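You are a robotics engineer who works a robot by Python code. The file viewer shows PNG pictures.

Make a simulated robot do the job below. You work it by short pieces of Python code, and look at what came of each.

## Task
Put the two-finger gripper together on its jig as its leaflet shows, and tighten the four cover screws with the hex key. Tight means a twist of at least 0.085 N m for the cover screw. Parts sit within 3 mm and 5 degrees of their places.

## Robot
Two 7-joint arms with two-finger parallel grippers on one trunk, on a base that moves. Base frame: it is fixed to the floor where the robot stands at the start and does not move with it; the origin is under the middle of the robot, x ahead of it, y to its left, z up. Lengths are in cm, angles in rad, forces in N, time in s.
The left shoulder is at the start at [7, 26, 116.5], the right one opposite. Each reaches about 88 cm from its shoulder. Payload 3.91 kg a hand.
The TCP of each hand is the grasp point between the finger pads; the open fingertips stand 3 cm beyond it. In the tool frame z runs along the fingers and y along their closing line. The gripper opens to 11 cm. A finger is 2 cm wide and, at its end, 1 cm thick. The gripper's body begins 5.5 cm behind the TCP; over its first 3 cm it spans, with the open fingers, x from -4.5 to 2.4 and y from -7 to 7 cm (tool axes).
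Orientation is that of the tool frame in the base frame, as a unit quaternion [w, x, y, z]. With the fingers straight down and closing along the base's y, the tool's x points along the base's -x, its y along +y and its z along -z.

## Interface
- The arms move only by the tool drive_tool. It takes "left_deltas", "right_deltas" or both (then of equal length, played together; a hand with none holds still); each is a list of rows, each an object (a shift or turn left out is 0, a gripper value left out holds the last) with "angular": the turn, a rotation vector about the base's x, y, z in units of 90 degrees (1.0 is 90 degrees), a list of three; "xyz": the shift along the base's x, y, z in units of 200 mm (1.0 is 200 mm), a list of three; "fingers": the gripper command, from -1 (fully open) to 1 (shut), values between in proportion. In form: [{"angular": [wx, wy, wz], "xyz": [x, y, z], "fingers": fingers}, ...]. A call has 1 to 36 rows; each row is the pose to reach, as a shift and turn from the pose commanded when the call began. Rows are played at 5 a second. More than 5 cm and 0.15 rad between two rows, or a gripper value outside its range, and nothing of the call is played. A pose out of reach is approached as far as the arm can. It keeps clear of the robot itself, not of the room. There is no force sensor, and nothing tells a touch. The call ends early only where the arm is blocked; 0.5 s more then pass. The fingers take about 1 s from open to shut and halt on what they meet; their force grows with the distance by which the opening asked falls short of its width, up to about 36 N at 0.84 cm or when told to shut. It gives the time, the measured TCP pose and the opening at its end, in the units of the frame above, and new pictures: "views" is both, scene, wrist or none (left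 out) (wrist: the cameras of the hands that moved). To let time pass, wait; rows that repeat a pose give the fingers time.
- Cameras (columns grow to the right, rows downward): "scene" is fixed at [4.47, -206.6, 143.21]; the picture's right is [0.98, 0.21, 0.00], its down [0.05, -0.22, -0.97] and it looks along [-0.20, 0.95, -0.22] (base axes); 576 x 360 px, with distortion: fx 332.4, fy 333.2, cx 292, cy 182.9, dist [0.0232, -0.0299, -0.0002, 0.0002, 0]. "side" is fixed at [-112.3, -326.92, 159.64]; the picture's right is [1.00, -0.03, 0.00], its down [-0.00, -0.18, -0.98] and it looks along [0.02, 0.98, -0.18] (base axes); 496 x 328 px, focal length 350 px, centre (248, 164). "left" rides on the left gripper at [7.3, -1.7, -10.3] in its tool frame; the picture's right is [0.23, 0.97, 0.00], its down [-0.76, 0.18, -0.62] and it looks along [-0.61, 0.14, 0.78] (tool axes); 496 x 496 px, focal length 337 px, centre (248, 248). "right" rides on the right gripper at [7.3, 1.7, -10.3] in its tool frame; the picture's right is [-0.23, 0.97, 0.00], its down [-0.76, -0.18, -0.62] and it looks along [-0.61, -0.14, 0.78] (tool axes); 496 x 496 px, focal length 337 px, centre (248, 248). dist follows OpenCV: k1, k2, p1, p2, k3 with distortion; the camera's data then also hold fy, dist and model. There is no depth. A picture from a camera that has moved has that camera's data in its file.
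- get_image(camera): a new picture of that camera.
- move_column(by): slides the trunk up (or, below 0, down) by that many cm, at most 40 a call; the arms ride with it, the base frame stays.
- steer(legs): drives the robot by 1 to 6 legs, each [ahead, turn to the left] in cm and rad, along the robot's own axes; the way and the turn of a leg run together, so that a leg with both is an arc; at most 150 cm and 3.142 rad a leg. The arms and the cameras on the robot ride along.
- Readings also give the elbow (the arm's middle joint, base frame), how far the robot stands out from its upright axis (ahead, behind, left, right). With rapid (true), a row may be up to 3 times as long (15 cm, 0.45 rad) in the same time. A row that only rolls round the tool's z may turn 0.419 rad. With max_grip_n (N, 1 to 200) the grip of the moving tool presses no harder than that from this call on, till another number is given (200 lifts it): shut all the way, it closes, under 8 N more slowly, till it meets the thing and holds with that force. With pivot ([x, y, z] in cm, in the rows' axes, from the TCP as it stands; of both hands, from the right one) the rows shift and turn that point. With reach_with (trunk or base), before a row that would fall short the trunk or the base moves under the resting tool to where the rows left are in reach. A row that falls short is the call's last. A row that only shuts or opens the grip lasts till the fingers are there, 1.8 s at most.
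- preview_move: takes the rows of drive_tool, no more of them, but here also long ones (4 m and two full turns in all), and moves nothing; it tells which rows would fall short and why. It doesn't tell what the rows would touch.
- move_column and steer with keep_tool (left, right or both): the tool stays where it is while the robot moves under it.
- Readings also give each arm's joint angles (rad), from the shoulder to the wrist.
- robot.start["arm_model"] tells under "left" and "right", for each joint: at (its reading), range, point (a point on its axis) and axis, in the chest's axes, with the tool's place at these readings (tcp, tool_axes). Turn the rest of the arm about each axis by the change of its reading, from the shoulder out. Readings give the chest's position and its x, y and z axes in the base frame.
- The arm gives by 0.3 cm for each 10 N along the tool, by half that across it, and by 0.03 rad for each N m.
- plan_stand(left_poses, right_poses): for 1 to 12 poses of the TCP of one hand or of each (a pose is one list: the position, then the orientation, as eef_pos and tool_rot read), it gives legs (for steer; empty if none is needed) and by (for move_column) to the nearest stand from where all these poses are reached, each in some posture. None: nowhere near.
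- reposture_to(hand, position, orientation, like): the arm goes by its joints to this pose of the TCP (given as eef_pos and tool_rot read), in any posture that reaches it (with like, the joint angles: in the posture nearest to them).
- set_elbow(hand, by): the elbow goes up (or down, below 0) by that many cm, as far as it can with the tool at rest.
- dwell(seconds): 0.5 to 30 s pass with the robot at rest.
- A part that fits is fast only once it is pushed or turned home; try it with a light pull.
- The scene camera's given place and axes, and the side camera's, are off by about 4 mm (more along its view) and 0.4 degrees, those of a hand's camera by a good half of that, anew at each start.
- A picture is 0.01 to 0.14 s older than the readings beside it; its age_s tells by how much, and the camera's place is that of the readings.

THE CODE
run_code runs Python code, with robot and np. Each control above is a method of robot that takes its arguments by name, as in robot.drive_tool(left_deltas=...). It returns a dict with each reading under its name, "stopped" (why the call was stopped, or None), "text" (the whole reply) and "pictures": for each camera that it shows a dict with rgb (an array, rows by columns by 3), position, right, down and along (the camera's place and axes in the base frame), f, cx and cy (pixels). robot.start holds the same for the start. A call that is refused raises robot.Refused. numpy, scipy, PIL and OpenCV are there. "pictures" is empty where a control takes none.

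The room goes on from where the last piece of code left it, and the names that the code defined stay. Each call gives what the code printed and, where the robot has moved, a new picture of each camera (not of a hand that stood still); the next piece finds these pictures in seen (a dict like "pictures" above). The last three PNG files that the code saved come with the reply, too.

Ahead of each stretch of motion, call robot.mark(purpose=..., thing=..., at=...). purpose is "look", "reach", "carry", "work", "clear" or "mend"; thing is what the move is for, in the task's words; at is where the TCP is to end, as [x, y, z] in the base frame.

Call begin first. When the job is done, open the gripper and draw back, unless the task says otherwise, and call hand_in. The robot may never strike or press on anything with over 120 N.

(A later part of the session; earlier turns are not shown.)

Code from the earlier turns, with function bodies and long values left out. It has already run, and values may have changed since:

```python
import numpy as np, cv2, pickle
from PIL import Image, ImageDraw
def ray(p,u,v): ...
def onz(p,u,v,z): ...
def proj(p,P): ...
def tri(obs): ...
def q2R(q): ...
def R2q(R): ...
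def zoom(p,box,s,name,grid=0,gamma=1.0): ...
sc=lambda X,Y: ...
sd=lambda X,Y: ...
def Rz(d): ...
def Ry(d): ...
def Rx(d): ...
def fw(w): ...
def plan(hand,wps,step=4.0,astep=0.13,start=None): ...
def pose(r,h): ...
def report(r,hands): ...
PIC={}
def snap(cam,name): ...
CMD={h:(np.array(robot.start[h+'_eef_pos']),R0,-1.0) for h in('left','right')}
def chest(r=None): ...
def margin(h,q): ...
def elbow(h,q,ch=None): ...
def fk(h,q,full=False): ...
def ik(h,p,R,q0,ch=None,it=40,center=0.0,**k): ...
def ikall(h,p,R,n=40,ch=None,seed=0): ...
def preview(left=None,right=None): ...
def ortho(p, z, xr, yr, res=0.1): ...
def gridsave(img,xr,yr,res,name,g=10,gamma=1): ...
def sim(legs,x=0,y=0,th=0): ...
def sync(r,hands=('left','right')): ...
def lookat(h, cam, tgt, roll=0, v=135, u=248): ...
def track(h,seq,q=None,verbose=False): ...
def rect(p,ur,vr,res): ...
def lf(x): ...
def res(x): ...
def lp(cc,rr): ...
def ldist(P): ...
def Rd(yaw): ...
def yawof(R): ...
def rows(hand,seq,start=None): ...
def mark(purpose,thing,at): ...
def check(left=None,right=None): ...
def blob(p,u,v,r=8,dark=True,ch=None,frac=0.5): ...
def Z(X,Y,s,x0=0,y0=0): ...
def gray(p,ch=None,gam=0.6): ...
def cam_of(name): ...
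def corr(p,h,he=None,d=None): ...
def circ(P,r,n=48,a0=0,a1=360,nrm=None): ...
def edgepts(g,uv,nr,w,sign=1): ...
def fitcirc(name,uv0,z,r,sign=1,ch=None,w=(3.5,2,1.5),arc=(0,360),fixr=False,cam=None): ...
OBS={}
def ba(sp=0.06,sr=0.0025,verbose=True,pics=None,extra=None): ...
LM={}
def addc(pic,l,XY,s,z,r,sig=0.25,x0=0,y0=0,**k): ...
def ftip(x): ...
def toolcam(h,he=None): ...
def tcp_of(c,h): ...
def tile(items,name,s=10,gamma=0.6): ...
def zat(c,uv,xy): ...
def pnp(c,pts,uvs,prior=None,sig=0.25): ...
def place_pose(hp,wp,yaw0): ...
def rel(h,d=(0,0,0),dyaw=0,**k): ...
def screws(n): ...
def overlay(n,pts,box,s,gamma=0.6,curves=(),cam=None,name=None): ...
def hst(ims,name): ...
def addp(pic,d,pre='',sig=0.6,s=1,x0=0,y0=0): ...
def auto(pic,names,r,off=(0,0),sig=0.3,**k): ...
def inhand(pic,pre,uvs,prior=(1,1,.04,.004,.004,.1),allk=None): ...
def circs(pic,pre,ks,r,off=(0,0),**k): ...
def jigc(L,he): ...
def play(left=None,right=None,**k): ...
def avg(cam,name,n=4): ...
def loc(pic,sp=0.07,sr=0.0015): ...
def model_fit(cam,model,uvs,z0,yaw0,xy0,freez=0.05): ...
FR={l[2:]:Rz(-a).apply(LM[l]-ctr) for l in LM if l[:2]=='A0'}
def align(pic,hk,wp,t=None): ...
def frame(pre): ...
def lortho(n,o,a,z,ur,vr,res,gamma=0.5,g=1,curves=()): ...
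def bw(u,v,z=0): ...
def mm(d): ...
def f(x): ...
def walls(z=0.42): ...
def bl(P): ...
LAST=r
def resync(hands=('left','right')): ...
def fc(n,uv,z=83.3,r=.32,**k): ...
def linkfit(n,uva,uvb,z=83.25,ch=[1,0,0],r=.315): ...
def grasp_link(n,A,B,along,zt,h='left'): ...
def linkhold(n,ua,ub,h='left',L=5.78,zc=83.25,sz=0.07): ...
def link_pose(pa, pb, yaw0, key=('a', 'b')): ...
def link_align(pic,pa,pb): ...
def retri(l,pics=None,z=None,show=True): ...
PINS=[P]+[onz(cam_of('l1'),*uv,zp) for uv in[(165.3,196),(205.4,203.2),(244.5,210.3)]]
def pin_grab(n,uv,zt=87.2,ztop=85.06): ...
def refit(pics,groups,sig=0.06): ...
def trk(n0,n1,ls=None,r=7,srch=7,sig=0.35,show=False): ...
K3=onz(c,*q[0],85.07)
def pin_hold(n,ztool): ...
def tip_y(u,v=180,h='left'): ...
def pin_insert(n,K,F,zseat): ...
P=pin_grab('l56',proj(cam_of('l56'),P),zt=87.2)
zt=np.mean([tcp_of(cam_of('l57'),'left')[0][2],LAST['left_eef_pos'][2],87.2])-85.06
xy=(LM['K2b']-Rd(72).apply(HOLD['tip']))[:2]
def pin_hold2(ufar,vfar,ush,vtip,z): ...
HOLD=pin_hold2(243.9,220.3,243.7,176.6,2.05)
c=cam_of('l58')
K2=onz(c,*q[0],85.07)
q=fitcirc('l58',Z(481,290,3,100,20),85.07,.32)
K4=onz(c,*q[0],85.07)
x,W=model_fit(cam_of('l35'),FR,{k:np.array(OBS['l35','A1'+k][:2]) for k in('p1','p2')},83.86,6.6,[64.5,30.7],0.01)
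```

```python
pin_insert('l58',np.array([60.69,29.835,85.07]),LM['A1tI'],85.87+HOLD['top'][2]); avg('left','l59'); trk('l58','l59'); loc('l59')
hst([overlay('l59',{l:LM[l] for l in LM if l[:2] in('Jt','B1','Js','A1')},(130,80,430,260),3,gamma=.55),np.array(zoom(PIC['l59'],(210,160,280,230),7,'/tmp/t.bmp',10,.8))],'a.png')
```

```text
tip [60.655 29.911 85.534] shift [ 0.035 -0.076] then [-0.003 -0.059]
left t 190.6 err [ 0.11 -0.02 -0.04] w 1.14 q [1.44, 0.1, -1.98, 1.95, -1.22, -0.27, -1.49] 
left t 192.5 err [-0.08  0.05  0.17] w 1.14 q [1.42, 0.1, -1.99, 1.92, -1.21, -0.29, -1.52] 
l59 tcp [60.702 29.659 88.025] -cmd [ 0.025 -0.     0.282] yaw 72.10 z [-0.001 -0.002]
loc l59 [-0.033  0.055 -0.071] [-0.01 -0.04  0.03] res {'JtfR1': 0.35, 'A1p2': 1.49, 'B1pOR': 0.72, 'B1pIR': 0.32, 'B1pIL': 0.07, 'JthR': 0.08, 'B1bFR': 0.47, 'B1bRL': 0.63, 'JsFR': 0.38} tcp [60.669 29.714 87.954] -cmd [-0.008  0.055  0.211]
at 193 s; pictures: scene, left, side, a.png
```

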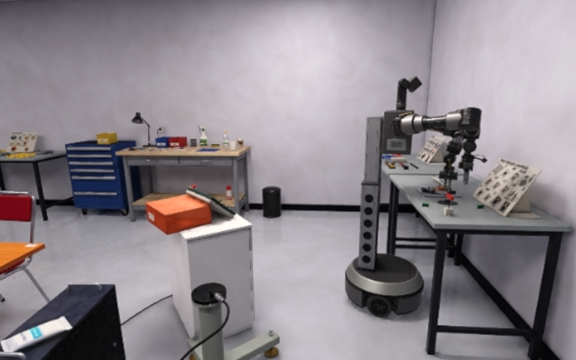

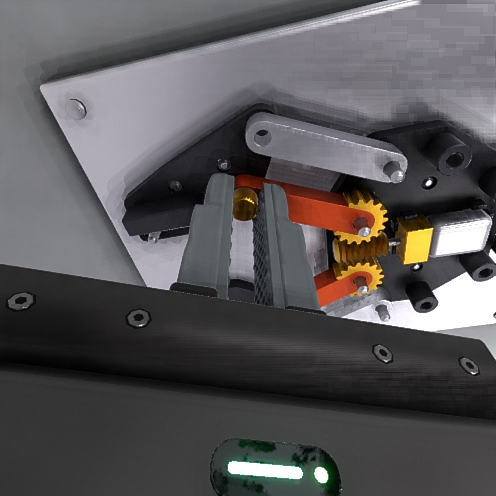

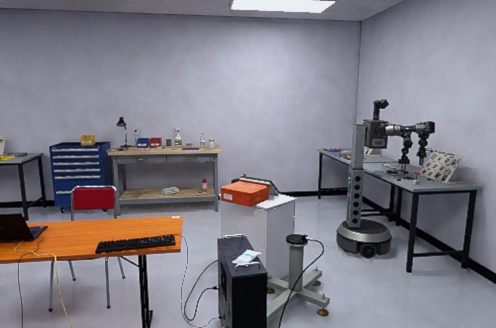

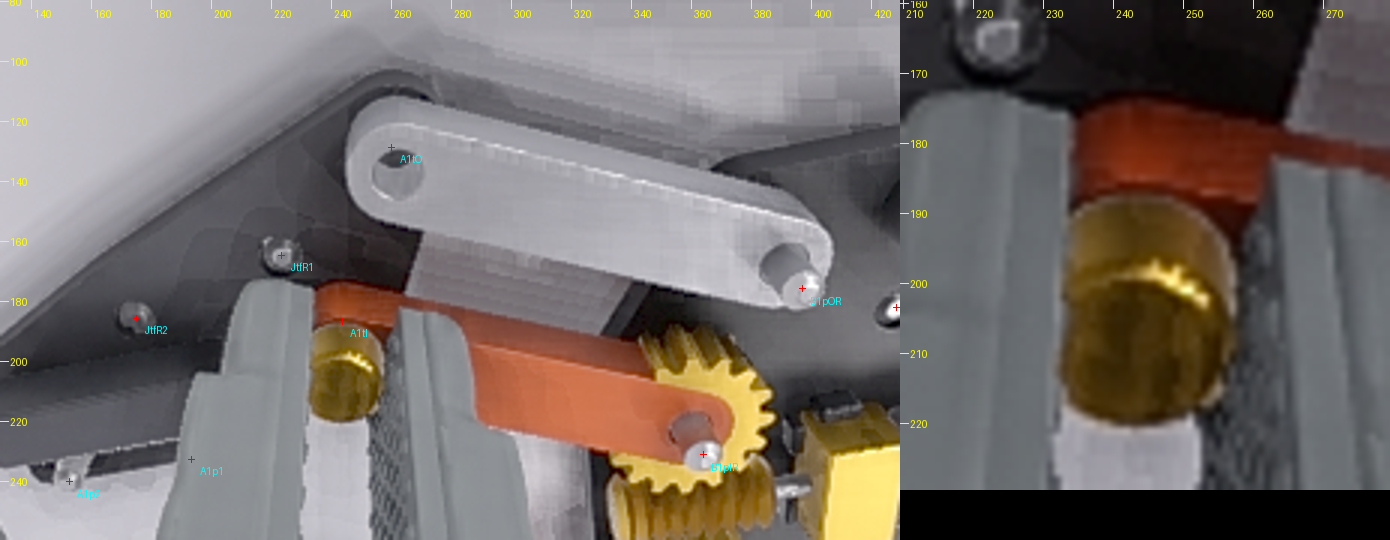

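```python
mark('clear','joint pin',[60.7,33,92])
play(left=plan('left',[rel('left',[0,0,0.25]),dict(w=1.6,hold=1),rel('left',[0,0,2.3],step=1.0),dict(p=[60.8,34,92.5],w=2.6,R=Rd(75))]))
P=PINS[3]
mark('reach','joint pin',[P[0],P[1],87.2])
play(left=plan('left',[dict(p=[P[0]-.1,P[1]-5,92.5],R=Rd(94),step=4.7),dict(p=[P[0],P[1],89.6],R=Rd(96),step=2.5)])); avg('left','l60')
zoom(PIC['l60'],(200,130,300,230),6,'a.png',10,.9); print(proj(cam_of('l60'),P))
```

```text
left t 195.0 err [ 0.08 -0.02 -0.03] w 2.57 q [1.51, 0.22, -1.95, 2.12, -1.26, -0.26, -1.4] 
left t 198.1 err [-0.09 -0.16 -0.13] w 2.57 q [1.53, 1.49, -2.09, 1.83, -1.03, -0.14, -2.59] 
l60 tcp [61.852 81.697 89.548] -cmd [-0.053  0.053 -0.052] yaw 95.87 z [-0.005  0.001]
[242.789 179.938]
at 198 s; pictures: scene, left, side, a.png
```

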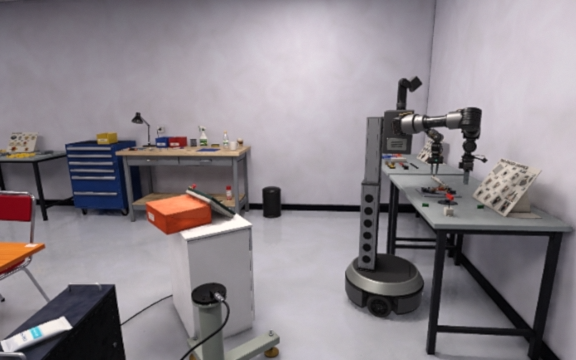

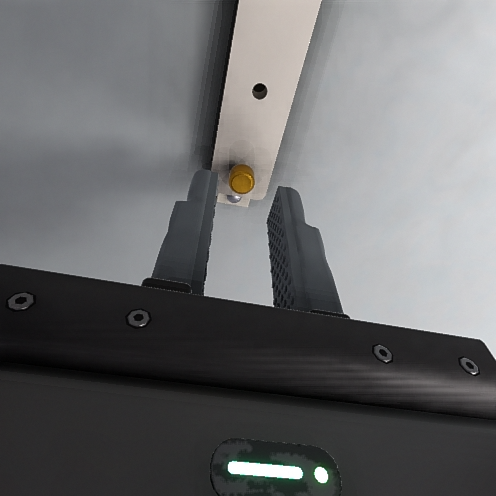

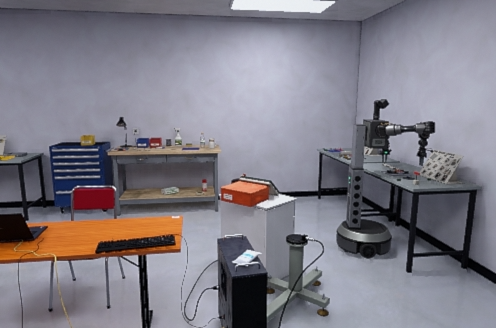

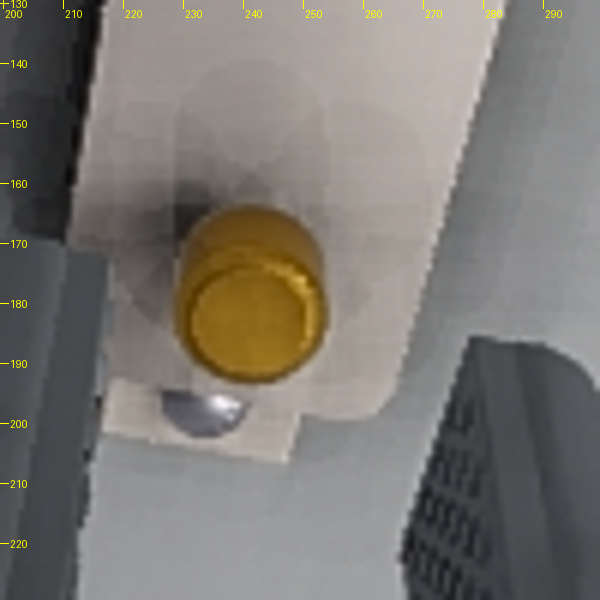

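```python
import glob
import inspect
import dis,io
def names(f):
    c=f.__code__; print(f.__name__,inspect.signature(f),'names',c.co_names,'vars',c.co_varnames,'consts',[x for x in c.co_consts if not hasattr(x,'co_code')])
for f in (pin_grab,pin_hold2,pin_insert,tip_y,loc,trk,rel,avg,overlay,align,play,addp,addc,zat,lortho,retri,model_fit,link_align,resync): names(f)
P=onz(cam_of('l60'),241.3,183.2,85.06); print(P,tcp_of(cam_of('l60'),'left')[0],CMD['left'][0],yawof(CMD['left'][1]))
overlay('l60',[P],(200,140,300,240),8,name='a.png')
Image.fromarray(PIC['l60']['rgb']).save('b.png')
print(HOLD)
```

```text
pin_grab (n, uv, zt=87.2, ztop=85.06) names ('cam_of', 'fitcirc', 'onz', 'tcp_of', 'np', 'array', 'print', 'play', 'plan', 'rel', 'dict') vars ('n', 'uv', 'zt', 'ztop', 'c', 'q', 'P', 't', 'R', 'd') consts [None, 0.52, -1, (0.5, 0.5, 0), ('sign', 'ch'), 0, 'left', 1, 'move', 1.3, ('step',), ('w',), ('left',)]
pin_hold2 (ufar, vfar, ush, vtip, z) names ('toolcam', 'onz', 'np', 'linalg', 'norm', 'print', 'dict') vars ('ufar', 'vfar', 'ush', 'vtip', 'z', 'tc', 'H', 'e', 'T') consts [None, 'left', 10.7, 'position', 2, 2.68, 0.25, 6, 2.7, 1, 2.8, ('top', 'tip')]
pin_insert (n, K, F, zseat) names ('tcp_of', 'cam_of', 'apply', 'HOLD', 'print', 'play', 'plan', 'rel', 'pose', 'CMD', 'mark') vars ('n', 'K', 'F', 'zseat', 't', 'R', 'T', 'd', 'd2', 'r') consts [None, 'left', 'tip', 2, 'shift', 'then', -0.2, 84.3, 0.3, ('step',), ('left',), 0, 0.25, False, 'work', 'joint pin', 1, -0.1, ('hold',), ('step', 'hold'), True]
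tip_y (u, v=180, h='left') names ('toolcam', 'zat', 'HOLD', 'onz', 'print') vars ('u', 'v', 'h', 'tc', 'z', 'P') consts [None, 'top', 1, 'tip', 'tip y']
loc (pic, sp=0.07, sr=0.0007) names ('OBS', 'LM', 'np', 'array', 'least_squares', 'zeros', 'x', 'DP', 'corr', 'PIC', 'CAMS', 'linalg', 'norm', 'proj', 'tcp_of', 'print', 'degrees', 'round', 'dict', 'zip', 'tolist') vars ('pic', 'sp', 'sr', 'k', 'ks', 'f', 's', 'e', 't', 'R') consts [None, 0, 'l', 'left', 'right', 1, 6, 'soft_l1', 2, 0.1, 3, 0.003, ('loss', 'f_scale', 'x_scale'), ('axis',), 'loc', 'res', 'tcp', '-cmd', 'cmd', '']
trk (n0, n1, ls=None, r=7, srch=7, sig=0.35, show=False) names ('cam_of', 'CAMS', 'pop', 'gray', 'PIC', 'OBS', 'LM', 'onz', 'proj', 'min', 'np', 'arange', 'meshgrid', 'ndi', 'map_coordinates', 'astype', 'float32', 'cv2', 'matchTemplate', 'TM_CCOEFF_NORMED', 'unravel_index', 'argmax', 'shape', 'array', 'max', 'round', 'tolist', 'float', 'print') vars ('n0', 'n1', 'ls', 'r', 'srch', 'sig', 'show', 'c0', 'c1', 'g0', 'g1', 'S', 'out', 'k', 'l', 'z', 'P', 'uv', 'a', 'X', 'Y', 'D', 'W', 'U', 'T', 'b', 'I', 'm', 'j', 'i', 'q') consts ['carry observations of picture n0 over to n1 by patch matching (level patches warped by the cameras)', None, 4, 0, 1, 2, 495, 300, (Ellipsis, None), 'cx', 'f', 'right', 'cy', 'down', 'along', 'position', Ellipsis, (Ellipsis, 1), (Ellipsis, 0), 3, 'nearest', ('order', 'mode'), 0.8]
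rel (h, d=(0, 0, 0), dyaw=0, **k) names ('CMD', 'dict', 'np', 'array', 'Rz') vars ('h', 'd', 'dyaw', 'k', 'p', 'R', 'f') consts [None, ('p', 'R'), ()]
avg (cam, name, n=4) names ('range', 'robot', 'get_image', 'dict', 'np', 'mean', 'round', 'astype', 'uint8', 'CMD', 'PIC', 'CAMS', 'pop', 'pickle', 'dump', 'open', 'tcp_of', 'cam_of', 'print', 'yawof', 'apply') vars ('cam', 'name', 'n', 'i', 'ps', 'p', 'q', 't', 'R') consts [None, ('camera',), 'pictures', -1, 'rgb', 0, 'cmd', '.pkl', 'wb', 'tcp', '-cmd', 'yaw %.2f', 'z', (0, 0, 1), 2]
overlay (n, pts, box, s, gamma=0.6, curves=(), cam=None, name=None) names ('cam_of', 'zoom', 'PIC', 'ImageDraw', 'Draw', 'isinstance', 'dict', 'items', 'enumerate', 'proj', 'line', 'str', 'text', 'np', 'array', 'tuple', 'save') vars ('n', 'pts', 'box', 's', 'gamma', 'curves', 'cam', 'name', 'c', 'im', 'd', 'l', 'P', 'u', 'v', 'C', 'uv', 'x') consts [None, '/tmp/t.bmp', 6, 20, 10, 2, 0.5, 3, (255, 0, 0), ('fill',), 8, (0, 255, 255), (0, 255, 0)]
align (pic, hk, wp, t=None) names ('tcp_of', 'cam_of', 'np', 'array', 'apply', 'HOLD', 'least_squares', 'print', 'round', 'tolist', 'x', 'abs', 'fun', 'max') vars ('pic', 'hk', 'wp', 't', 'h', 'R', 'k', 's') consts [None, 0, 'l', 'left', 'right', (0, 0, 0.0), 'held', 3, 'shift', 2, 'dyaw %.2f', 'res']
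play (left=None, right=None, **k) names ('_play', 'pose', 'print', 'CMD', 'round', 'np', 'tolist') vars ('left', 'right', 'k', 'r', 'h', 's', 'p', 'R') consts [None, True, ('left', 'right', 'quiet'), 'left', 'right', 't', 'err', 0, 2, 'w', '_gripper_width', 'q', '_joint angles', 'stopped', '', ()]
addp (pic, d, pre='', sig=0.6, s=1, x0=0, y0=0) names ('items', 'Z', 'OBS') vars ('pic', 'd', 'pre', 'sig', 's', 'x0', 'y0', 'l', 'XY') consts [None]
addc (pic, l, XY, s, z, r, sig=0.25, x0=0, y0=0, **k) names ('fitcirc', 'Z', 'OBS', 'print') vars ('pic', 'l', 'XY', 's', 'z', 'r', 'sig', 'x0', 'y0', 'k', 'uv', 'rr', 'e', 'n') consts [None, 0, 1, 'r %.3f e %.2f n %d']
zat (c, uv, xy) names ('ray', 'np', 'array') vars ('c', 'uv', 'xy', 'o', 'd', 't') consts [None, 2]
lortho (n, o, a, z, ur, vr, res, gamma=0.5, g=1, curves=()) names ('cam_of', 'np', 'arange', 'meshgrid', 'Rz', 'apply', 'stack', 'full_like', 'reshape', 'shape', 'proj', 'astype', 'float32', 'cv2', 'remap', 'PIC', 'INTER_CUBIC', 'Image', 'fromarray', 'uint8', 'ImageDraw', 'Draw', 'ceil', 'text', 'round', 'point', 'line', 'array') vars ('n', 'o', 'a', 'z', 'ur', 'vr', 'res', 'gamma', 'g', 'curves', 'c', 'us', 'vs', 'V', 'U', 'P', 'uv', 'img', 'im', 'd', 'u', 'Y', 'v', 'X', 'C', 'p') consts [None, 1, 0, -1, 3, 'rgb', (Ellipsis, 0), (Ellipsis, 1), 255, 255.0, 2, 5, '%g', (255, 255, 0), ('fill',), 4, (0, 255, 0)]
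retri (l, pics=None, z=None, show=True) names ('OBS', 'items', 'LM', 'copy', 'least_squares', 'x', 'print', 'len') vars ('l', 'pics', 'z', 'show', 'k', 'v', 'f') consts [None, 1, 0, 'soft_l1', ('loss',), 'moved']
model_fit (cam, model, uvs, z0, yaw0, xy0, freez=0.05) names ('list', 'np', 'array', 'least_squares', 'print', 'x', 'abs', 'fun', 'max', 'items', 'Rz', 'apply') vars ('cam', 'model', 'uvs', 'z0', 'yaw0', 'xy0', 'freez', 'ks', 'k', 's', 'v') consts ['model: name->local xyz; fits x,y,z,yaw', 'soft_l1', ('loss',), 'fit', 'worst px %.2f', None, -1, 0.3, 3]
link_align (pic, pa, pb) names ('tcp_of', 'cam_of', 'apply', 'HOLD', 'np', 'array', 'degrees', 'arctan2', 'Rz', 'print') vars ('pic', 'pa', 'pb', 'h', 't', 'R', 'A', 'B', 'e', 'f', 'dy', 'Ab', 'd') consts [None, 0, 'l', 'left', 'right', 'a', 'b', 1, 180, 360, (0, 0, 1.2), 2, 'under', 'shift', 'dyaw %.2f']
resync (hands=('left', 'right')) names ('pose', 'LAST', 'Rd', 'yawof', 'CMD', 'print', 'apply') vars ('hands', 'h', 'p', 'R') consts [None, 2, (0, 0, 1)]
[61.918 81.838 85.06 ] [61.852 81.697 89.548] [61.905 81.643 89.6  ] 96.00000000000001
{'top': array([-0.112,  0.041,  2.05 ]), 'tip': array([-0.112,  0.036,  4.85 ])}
at 198 s; pictures: a.png, b.png
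```

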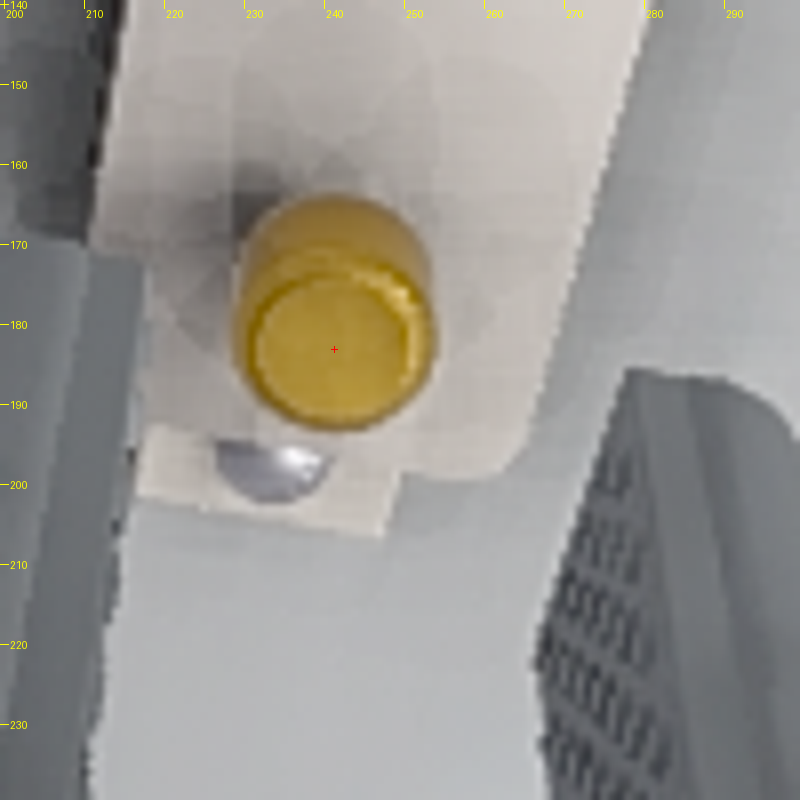

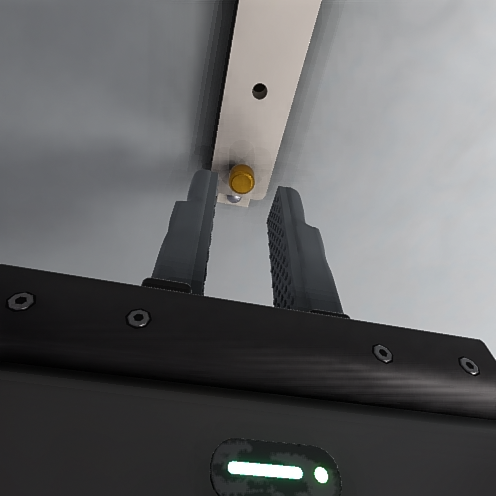

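```python
t,R=tcp_of(cam_of('l60'),'left')
d=np.array([P[0]-t[0],P[1]-t[1],87.25-t[2]]); print(d)
mark('reach','joint pin',CMD['left'][0]+d)
play(left=plan('left',[rel('left',d,step=1.3),dict(w=0)]))
avg('left','l61')
zoom(PIC['l61'],(200,140,300,240),8,'a.png',10,0.6)
```

```text
[ 0.066  0.141 -2.298]
left t 199.9 err [ 0.04  0.1  -0.06] w 1.15 q [1.47, 1.45, -2.12, 1.78, -0.94, -0.14, -2.61] 
l61 tcp [61.926 81.842 87.145] -cmd [-0.045  0.057 -0.156] yaw 95.94 z [-0.005 -0.002]
at 200 s; pictures: scene, left, side, a.png
```

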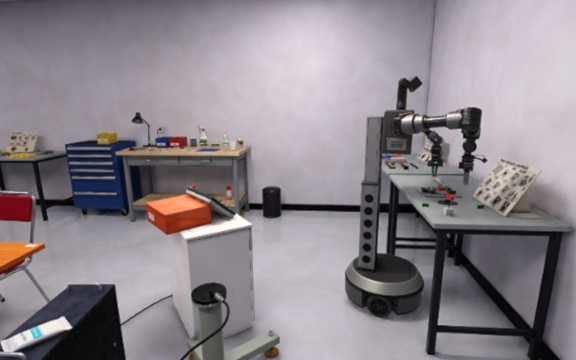

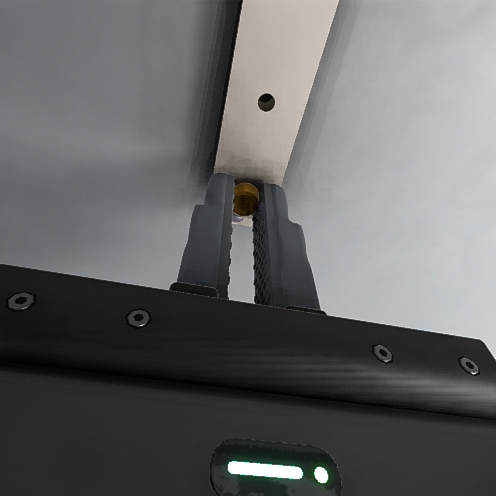

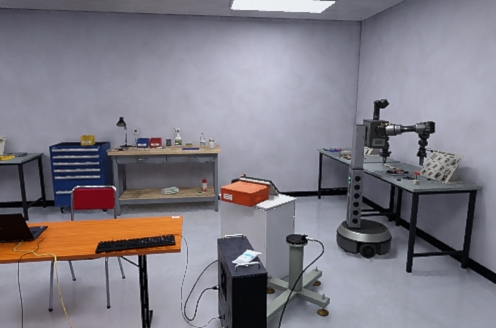

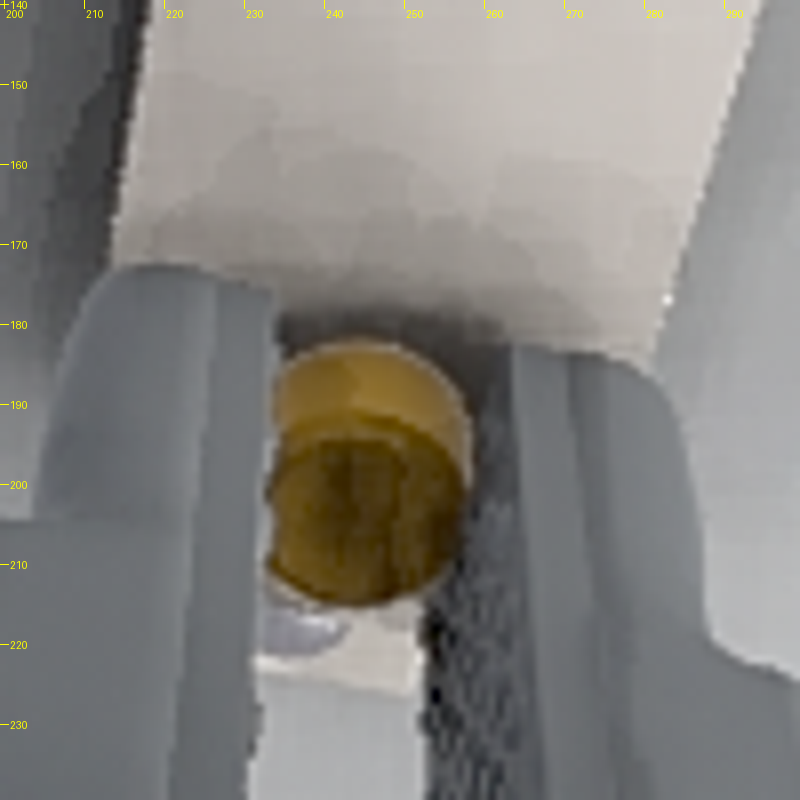

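```python
K4=np.array([59.671,26.998,85.07]); F4=np.array(LM['A1tO']); print(F4)
Rg=Rd(72); tip=np.array([-0.1,0.03,4.9])
ph=K4+[0,0,0.55]-Rg.apply(tip)
p0=CMD['left'][0]
seq=plan('left',[rel('left',(0,0,2.2),step=.75),dict(p=[p0[0],p0[1]-1.5,92.5],step=3.5),dict(p=[ph[0]+0.2,ph[1]+2.0,92.5],R=Rg,step=4.5),dict(p=ph,step=1.5)])
print(len(seq),ph)
if check(left=seq):
    mark('carry','joint pin',ph)
    play(left=seq)
    avg('left','l62')
    zoom(PIC['l62'],(200,140,300,240),8,'a.png',10,0.6)
    trk('l58','l62'); loc('l62')
```

```text
[59.723 27.021 83.88 ]
18 [59.669 26.894 90.52 ]
every row is in reach
left t 204.0 err [-0.03 -0.18  0.01] w 1.15 q [1.51, 0.0, -2.02, 1.94, -1.17, -0.21, -1.41] 
l62 tcp [59.761 26.718 90.539] -cmd [ 0.092 -0.176  0.019] yaw 72.15 z [-0.001 -0.004]
loc l62 [-0.068  0.094 -0.017] [ 0.    0.01 -0.02] res {'JtfR2': 0.2, 'B1pIR': 0.56, 'JthR': 0.47, 'B1bFR': 0.23, 'B1bRL': 0.4, 'JsFR': 0.36} tcp [59.693 26.811 90.522] -cmd [ 0.024 -0.082  0.002]
at 204 s; pictures: scene, left, side, a.png
```

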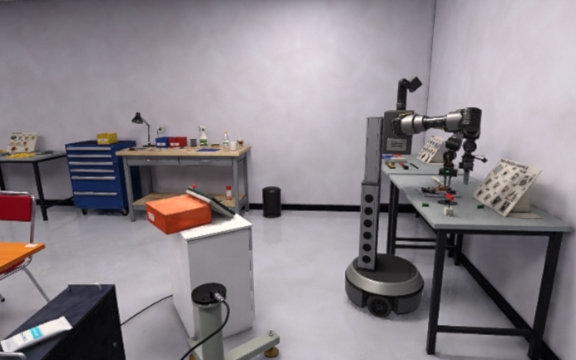

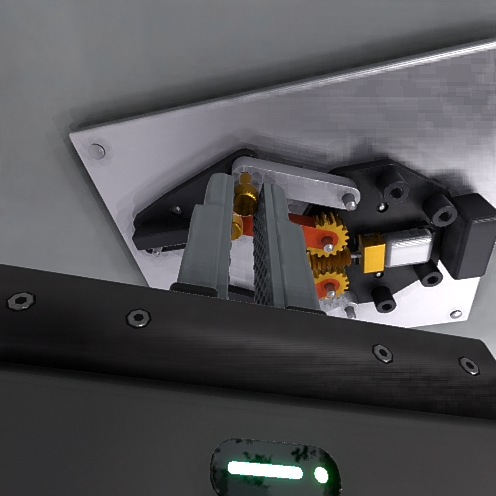

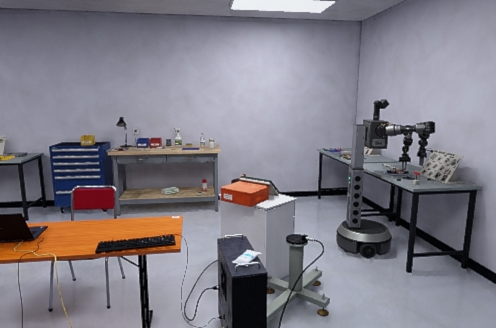

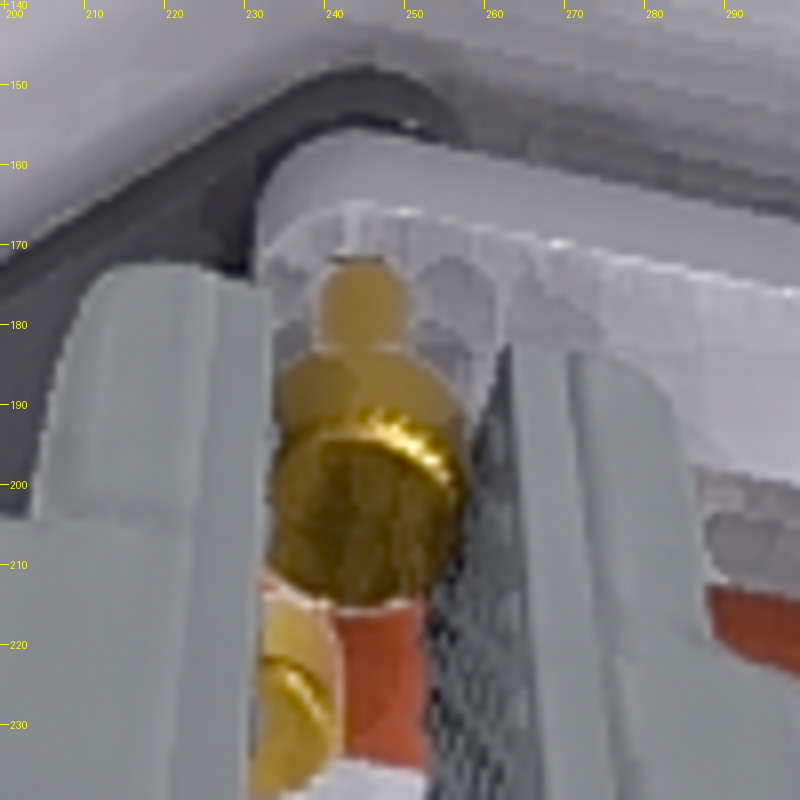

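```python
HOLD=pin_hold2(244.0,215.2,244.8,171.9,2.11)
t,R=tcp_of(cam_of('l62'),'left'); T=t+R.apply(HOLD['tip']); print('tip',T,'K4',K4,'F',F4)
overlay('l62',{'K':K4,'T':T,'Tp':t+R.apply(HOLD['top'])},(215,150,285,220),12,curves=[circ(K4,0.32),circ(K4,0.85),circ(T,0.25)],name='a.png')
```

```text
[ 0.108 -0.006  2.11 ] [0.12  0.039 4.91 ]
tip [59.614 26.689 85.613] K4 [59.671 26.998 85.07 ] F [59.723 27.021 83.88 ]
at 204 s; pictures: a.png
```

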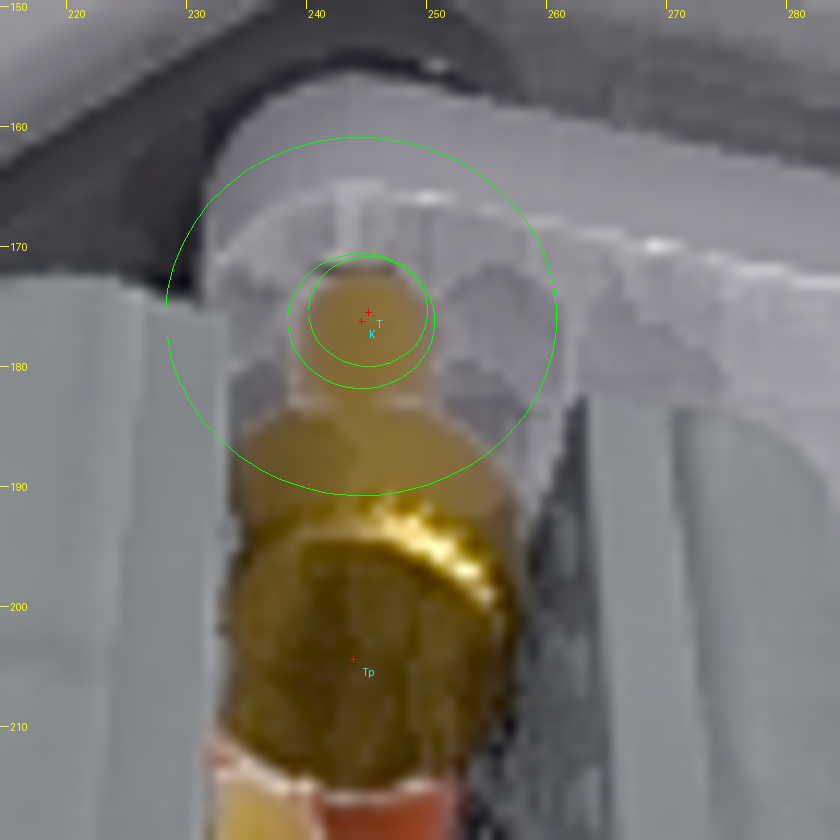

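```python
pin_insert('l62',K4,F4,85.87+HOLD['top'][2])
avg('left','l63'); trk('l62','l63'); loc('l63')
zoom(PIC['l63'],(200,140,300,240),8,'a.png',10,0.6)
```

```text
tip [59.614 26.689 85.613] shift [0.057 0.309] then [0.052 0.023]
left t 205.3 err [ 0.   -0.12  0.02] w 1.15 q [1.49, 0.01, -2.03, 1.92, -1.16, -0.23, -1.44] 
left t 207.2 err [ 0.07 -0.03  0.32] w 1.15 q [1.46, 0.01, -2.05, 1.9, -1.14, -0.26, -1.46] 
l63 tcp [59.793 27.156 87.978] -cmd [ 0.015 -0.069  0.25 ] yaw 72.06 z [ 0.001 -0.007]
loc l63 [-0.004  0.049  0.048] [ 0.  0. -0.] res {'JtfR2': 0.77, 'B1pIR': 0.78, 'JthR': 0.17, 'B1bFR': 0.18, 'JsFR': 0.28} tcp [59.789 27.205 88.026] -cmd [ 0.011 -0.02   0.298]
at 207 s; pictures: scene, left, side, a.png
```

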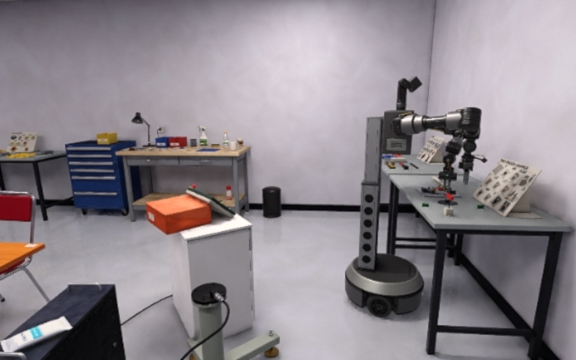

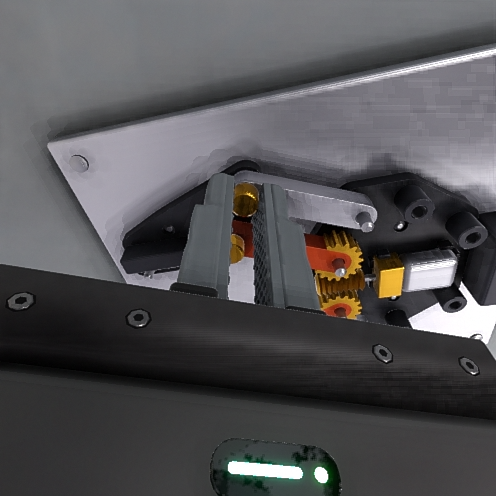

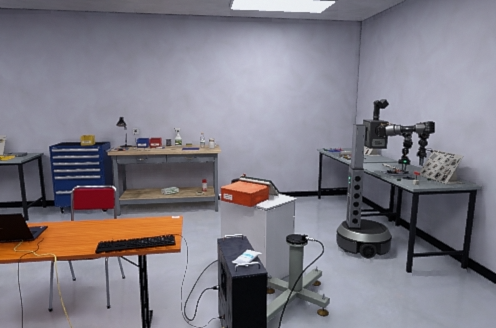

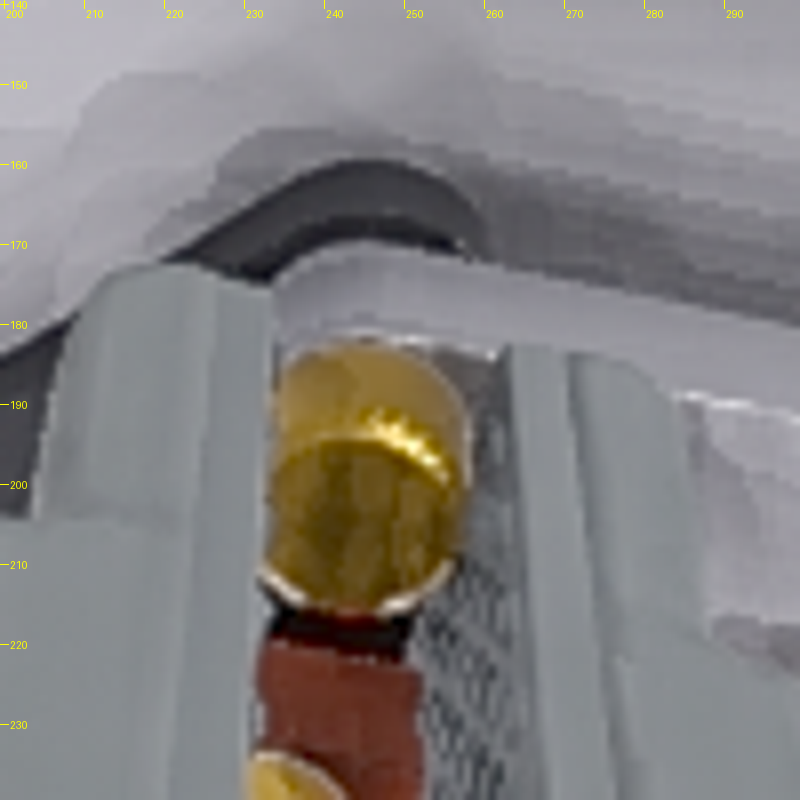

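```python
mark('clear','joint pin',CMD['left'][0]+[0,0,7.2])
play(left=plan('left',[rel('left',(0,0,0.2)),dict(w=1.6,hold=1),rel('left',(0,0,2.5),step=1.2),rel('left',(0,0,7.2),step=3.5)]))
avg('left','l64'); trk('l62','l64'); loc('l64')
zoom(PIC['l64'],(130,100,450,290),5,'a.png',10,0.6)
```

```text
left t 209.3 err [ 0.05  0.07 -0.01] w 1.56 q [1.6, 0.02, -1.95, 2.02, -1.22, -0.14, -1.35] 
l64 tcp [59.891 27.134 94.826] -cmd [ 0.114 -0.091 -0.101] yaw 71.96 z [-0.001 -0.   ]
loc l64 [-0.002  0.095  0.046] [ 0. -0. -0.] res {'JtfR2': 0.07, 'B1pIR': 0.45, 'JthR': 0.43, 'B1bFR': 0.31, 'B1bRL': 0.32} tcp [59.889 27.229 94.872] -cmd [ 0.112  0.004 -0.056]
at 209 s; pictures: scene, left, side, a.png
```

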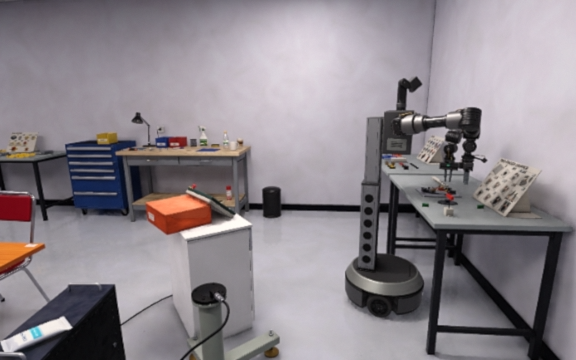

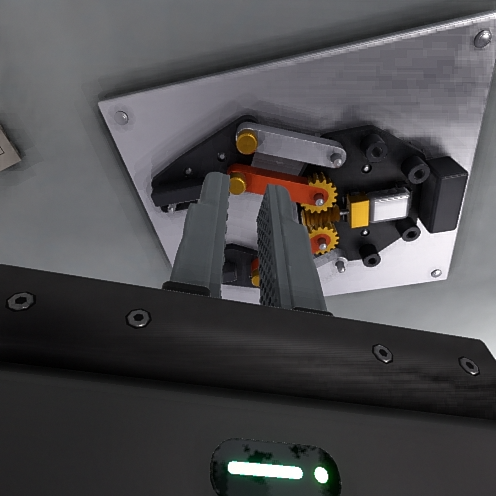

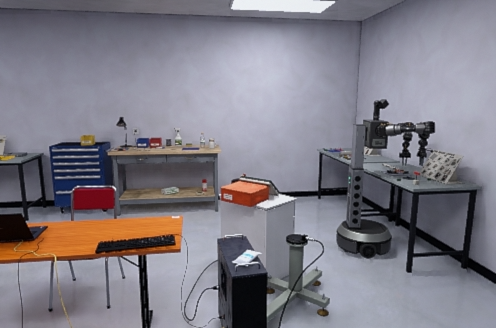

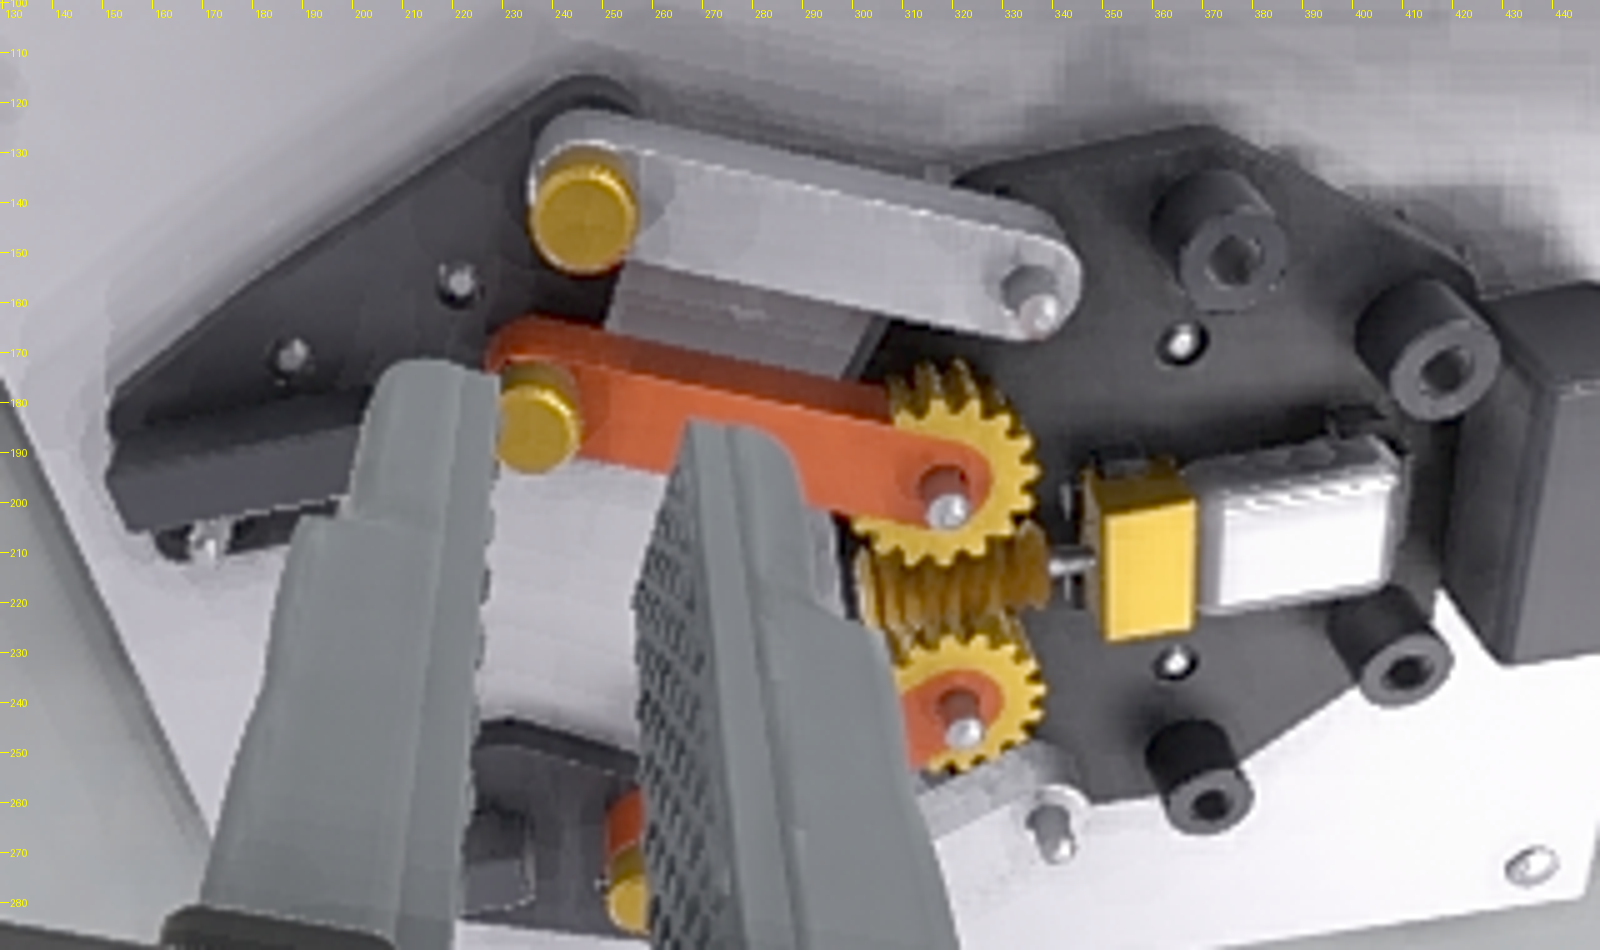

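```python
for n in PIC:
    if n[0]=='r':
        try:
            t,R=tcp_of(cam_of(n),'right'); print(n,t.round(1),round(yawof(R)),R.apply([0,0,1]).round(2))
        except Exception as e: print(n,e)
print(sorted(glob.glob('*.png')))
ims=[Image.fromarray(PIC[n]['rgb']) for n in ('r0','r1','r2','r5','r23','r3')]
W=Image.new('RGB',(496*3,496*2))
for i,im in enumerate(ims): W.paste(im,(496*(i%3),496*(i//3)))
W.save('a.png')
```

```text
r0 [ 31.4   4.6 108.2] 0 [ 0.  0. -1.]
r1 [ 46.2  36.6 108. ] 6 [-0. -0. -1.]
r2 [ 58.1  19.9 111. ] -2 [ 0.28  0.1  -0.95]
r3 [ 72.8  13.1 109.7] -17 [ 0.61  0.15 -0.78]
r4 [ 76.5  -9.4 103.9] -72 [ 0.79  0.14 -0.6 ]
r5 [ 69.1  -9.  101.1] -150 [ 0. -0. -1.]
r6 [70.6 -8.8 96.5] 110 [-0. -0. -1.]
r7 [72.  -8.5 90.5] 11 [-0.  0. -1.]
r8 [72.2 -8.6 85.8] 11 [-0.  0. -1.]
r9 [51.9 23.  93.9] 151 [-0.  0. -1.]
r10 [46.2 32.3 87.8] -173 [ 0. -0. -1.]
r11 [46.  32.6 86.7] -173 [ 0. -0. -1.]
r12 [46.  32.6 86.7] -173 [ 0.01 -0.   -1.  ]
r13 [46.  32.5 86.9] -173 [ 0. -0. -1.]
r14 [49.1 30.8 96.1] -173 [ 0. -0. -1.]
r15 [ 47.6 -25.7  96.1] -173 [ 0.  0. -1.]
r16 [ 46.8 -26.5  88.6] -161 [ 0.  0. -1.]
r17 [ 46.8 -26.1  85.3] -160 [ 0. -0. -1.]
r18 [50.7 32.9 89.9] -173 [ 0. -0. -1.]
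r19 [50.5 33.1 87.8] -173 [ 0. -0. -1.]
r20 [50.4 33.1 87.5] -173 [ 0. -0. -1.]
r21 [50.5 33.1 87.2] -173 [ 0.01 -0.   -1.  ]
r22 [52.5 31.8 93. ] -173 [ 0. -0. -1.]
r23 [63.6  1.  99.9] 173 [ 0.01 -0.   -1.  ]
['a.png', 'b.png', 'c.png']
at 209 s; pictures: a.png
```

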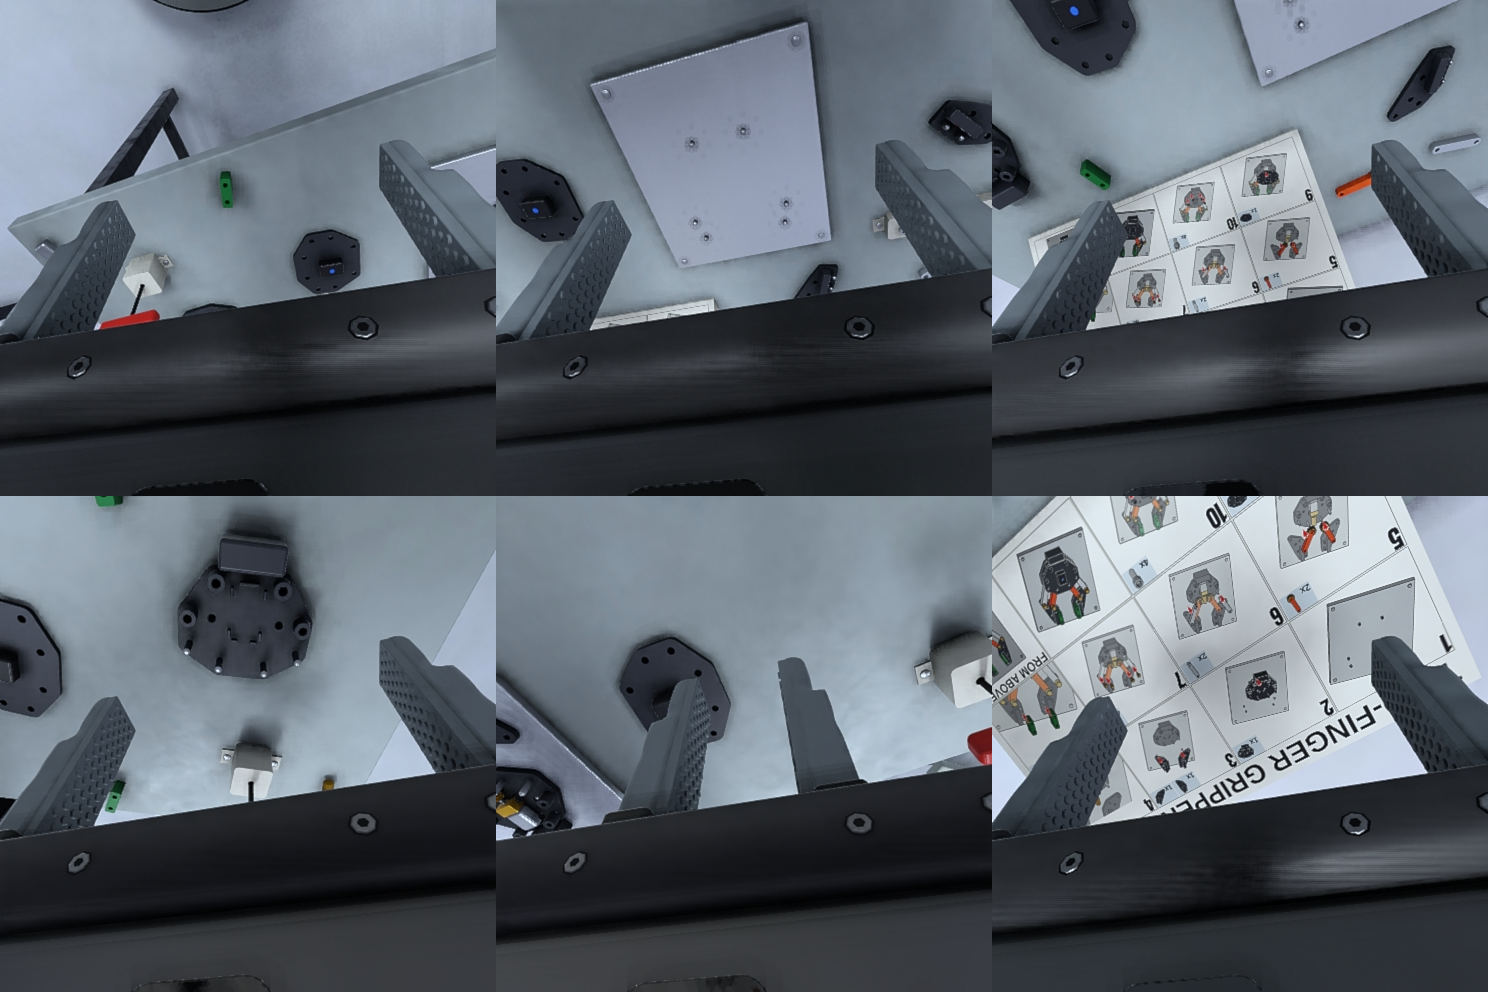

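```python
ims=[Image.fromarray(PIC[n]['rgb']) for n in ('r4','r6','r7','r8','r9','r22')]
W=Image.new('RGB',(496*3,496*2))
for i,im in enumerate(ims): W.paste(im,(496*(i%3),496*(i//3)))
W.save('a.png')
print({k:v for k,v in LM.items() if k[0]=='G' or 'p' in k})
```

```text
{'B0pOR': array([63.785, -5.421, 84.579]), 'B0pIR': array([62.76 , -8.289, 84.137]), 'B0pIL': array([ 63.776, -12.082,  84.825]), 'B0pOL': array([ 65.566, -14.456,  84.763]), 'G1a': array([72.588,  1.767, 84.067]), 'G1b': array([74.66 ,  2.523, 84.067]), '_tip': array([2.858, 0.97 , 0.068]), 'G1k1': array([72.103,  1.052, 82.068]), 'G1k2': array([71.704,  1.944, 82.145]), 'A0p1': array([54.344, 58.078, 83.755]), 'A0p2': array([53.042, 56.317, 83.734]), 'B1pOL': array([53.13 , 37.905, 85.75 ]), 'B1pIL': array([54.724, 35.426, 85.763]), 'B1pIR': array([55.164, 31.555, 85.768]), 'B1pOR': array([54.173, 28.787, 85.786]), 'F0p1': array([74.844, 45.67 , 83.769]), 'F0p2': array([72.674, 45.977, 83.749]), 'A1p1': array([63.383, 31.642, 84.81 ]), 'A1p2': array([65.549, 31.936, 84.81 ]), 'F1p1': array([62.79 , 37.366, 84.81 ]), 'F1p2': array([64.973, 37.654, 84.809])}
at 209 s; pictures: a.png
```

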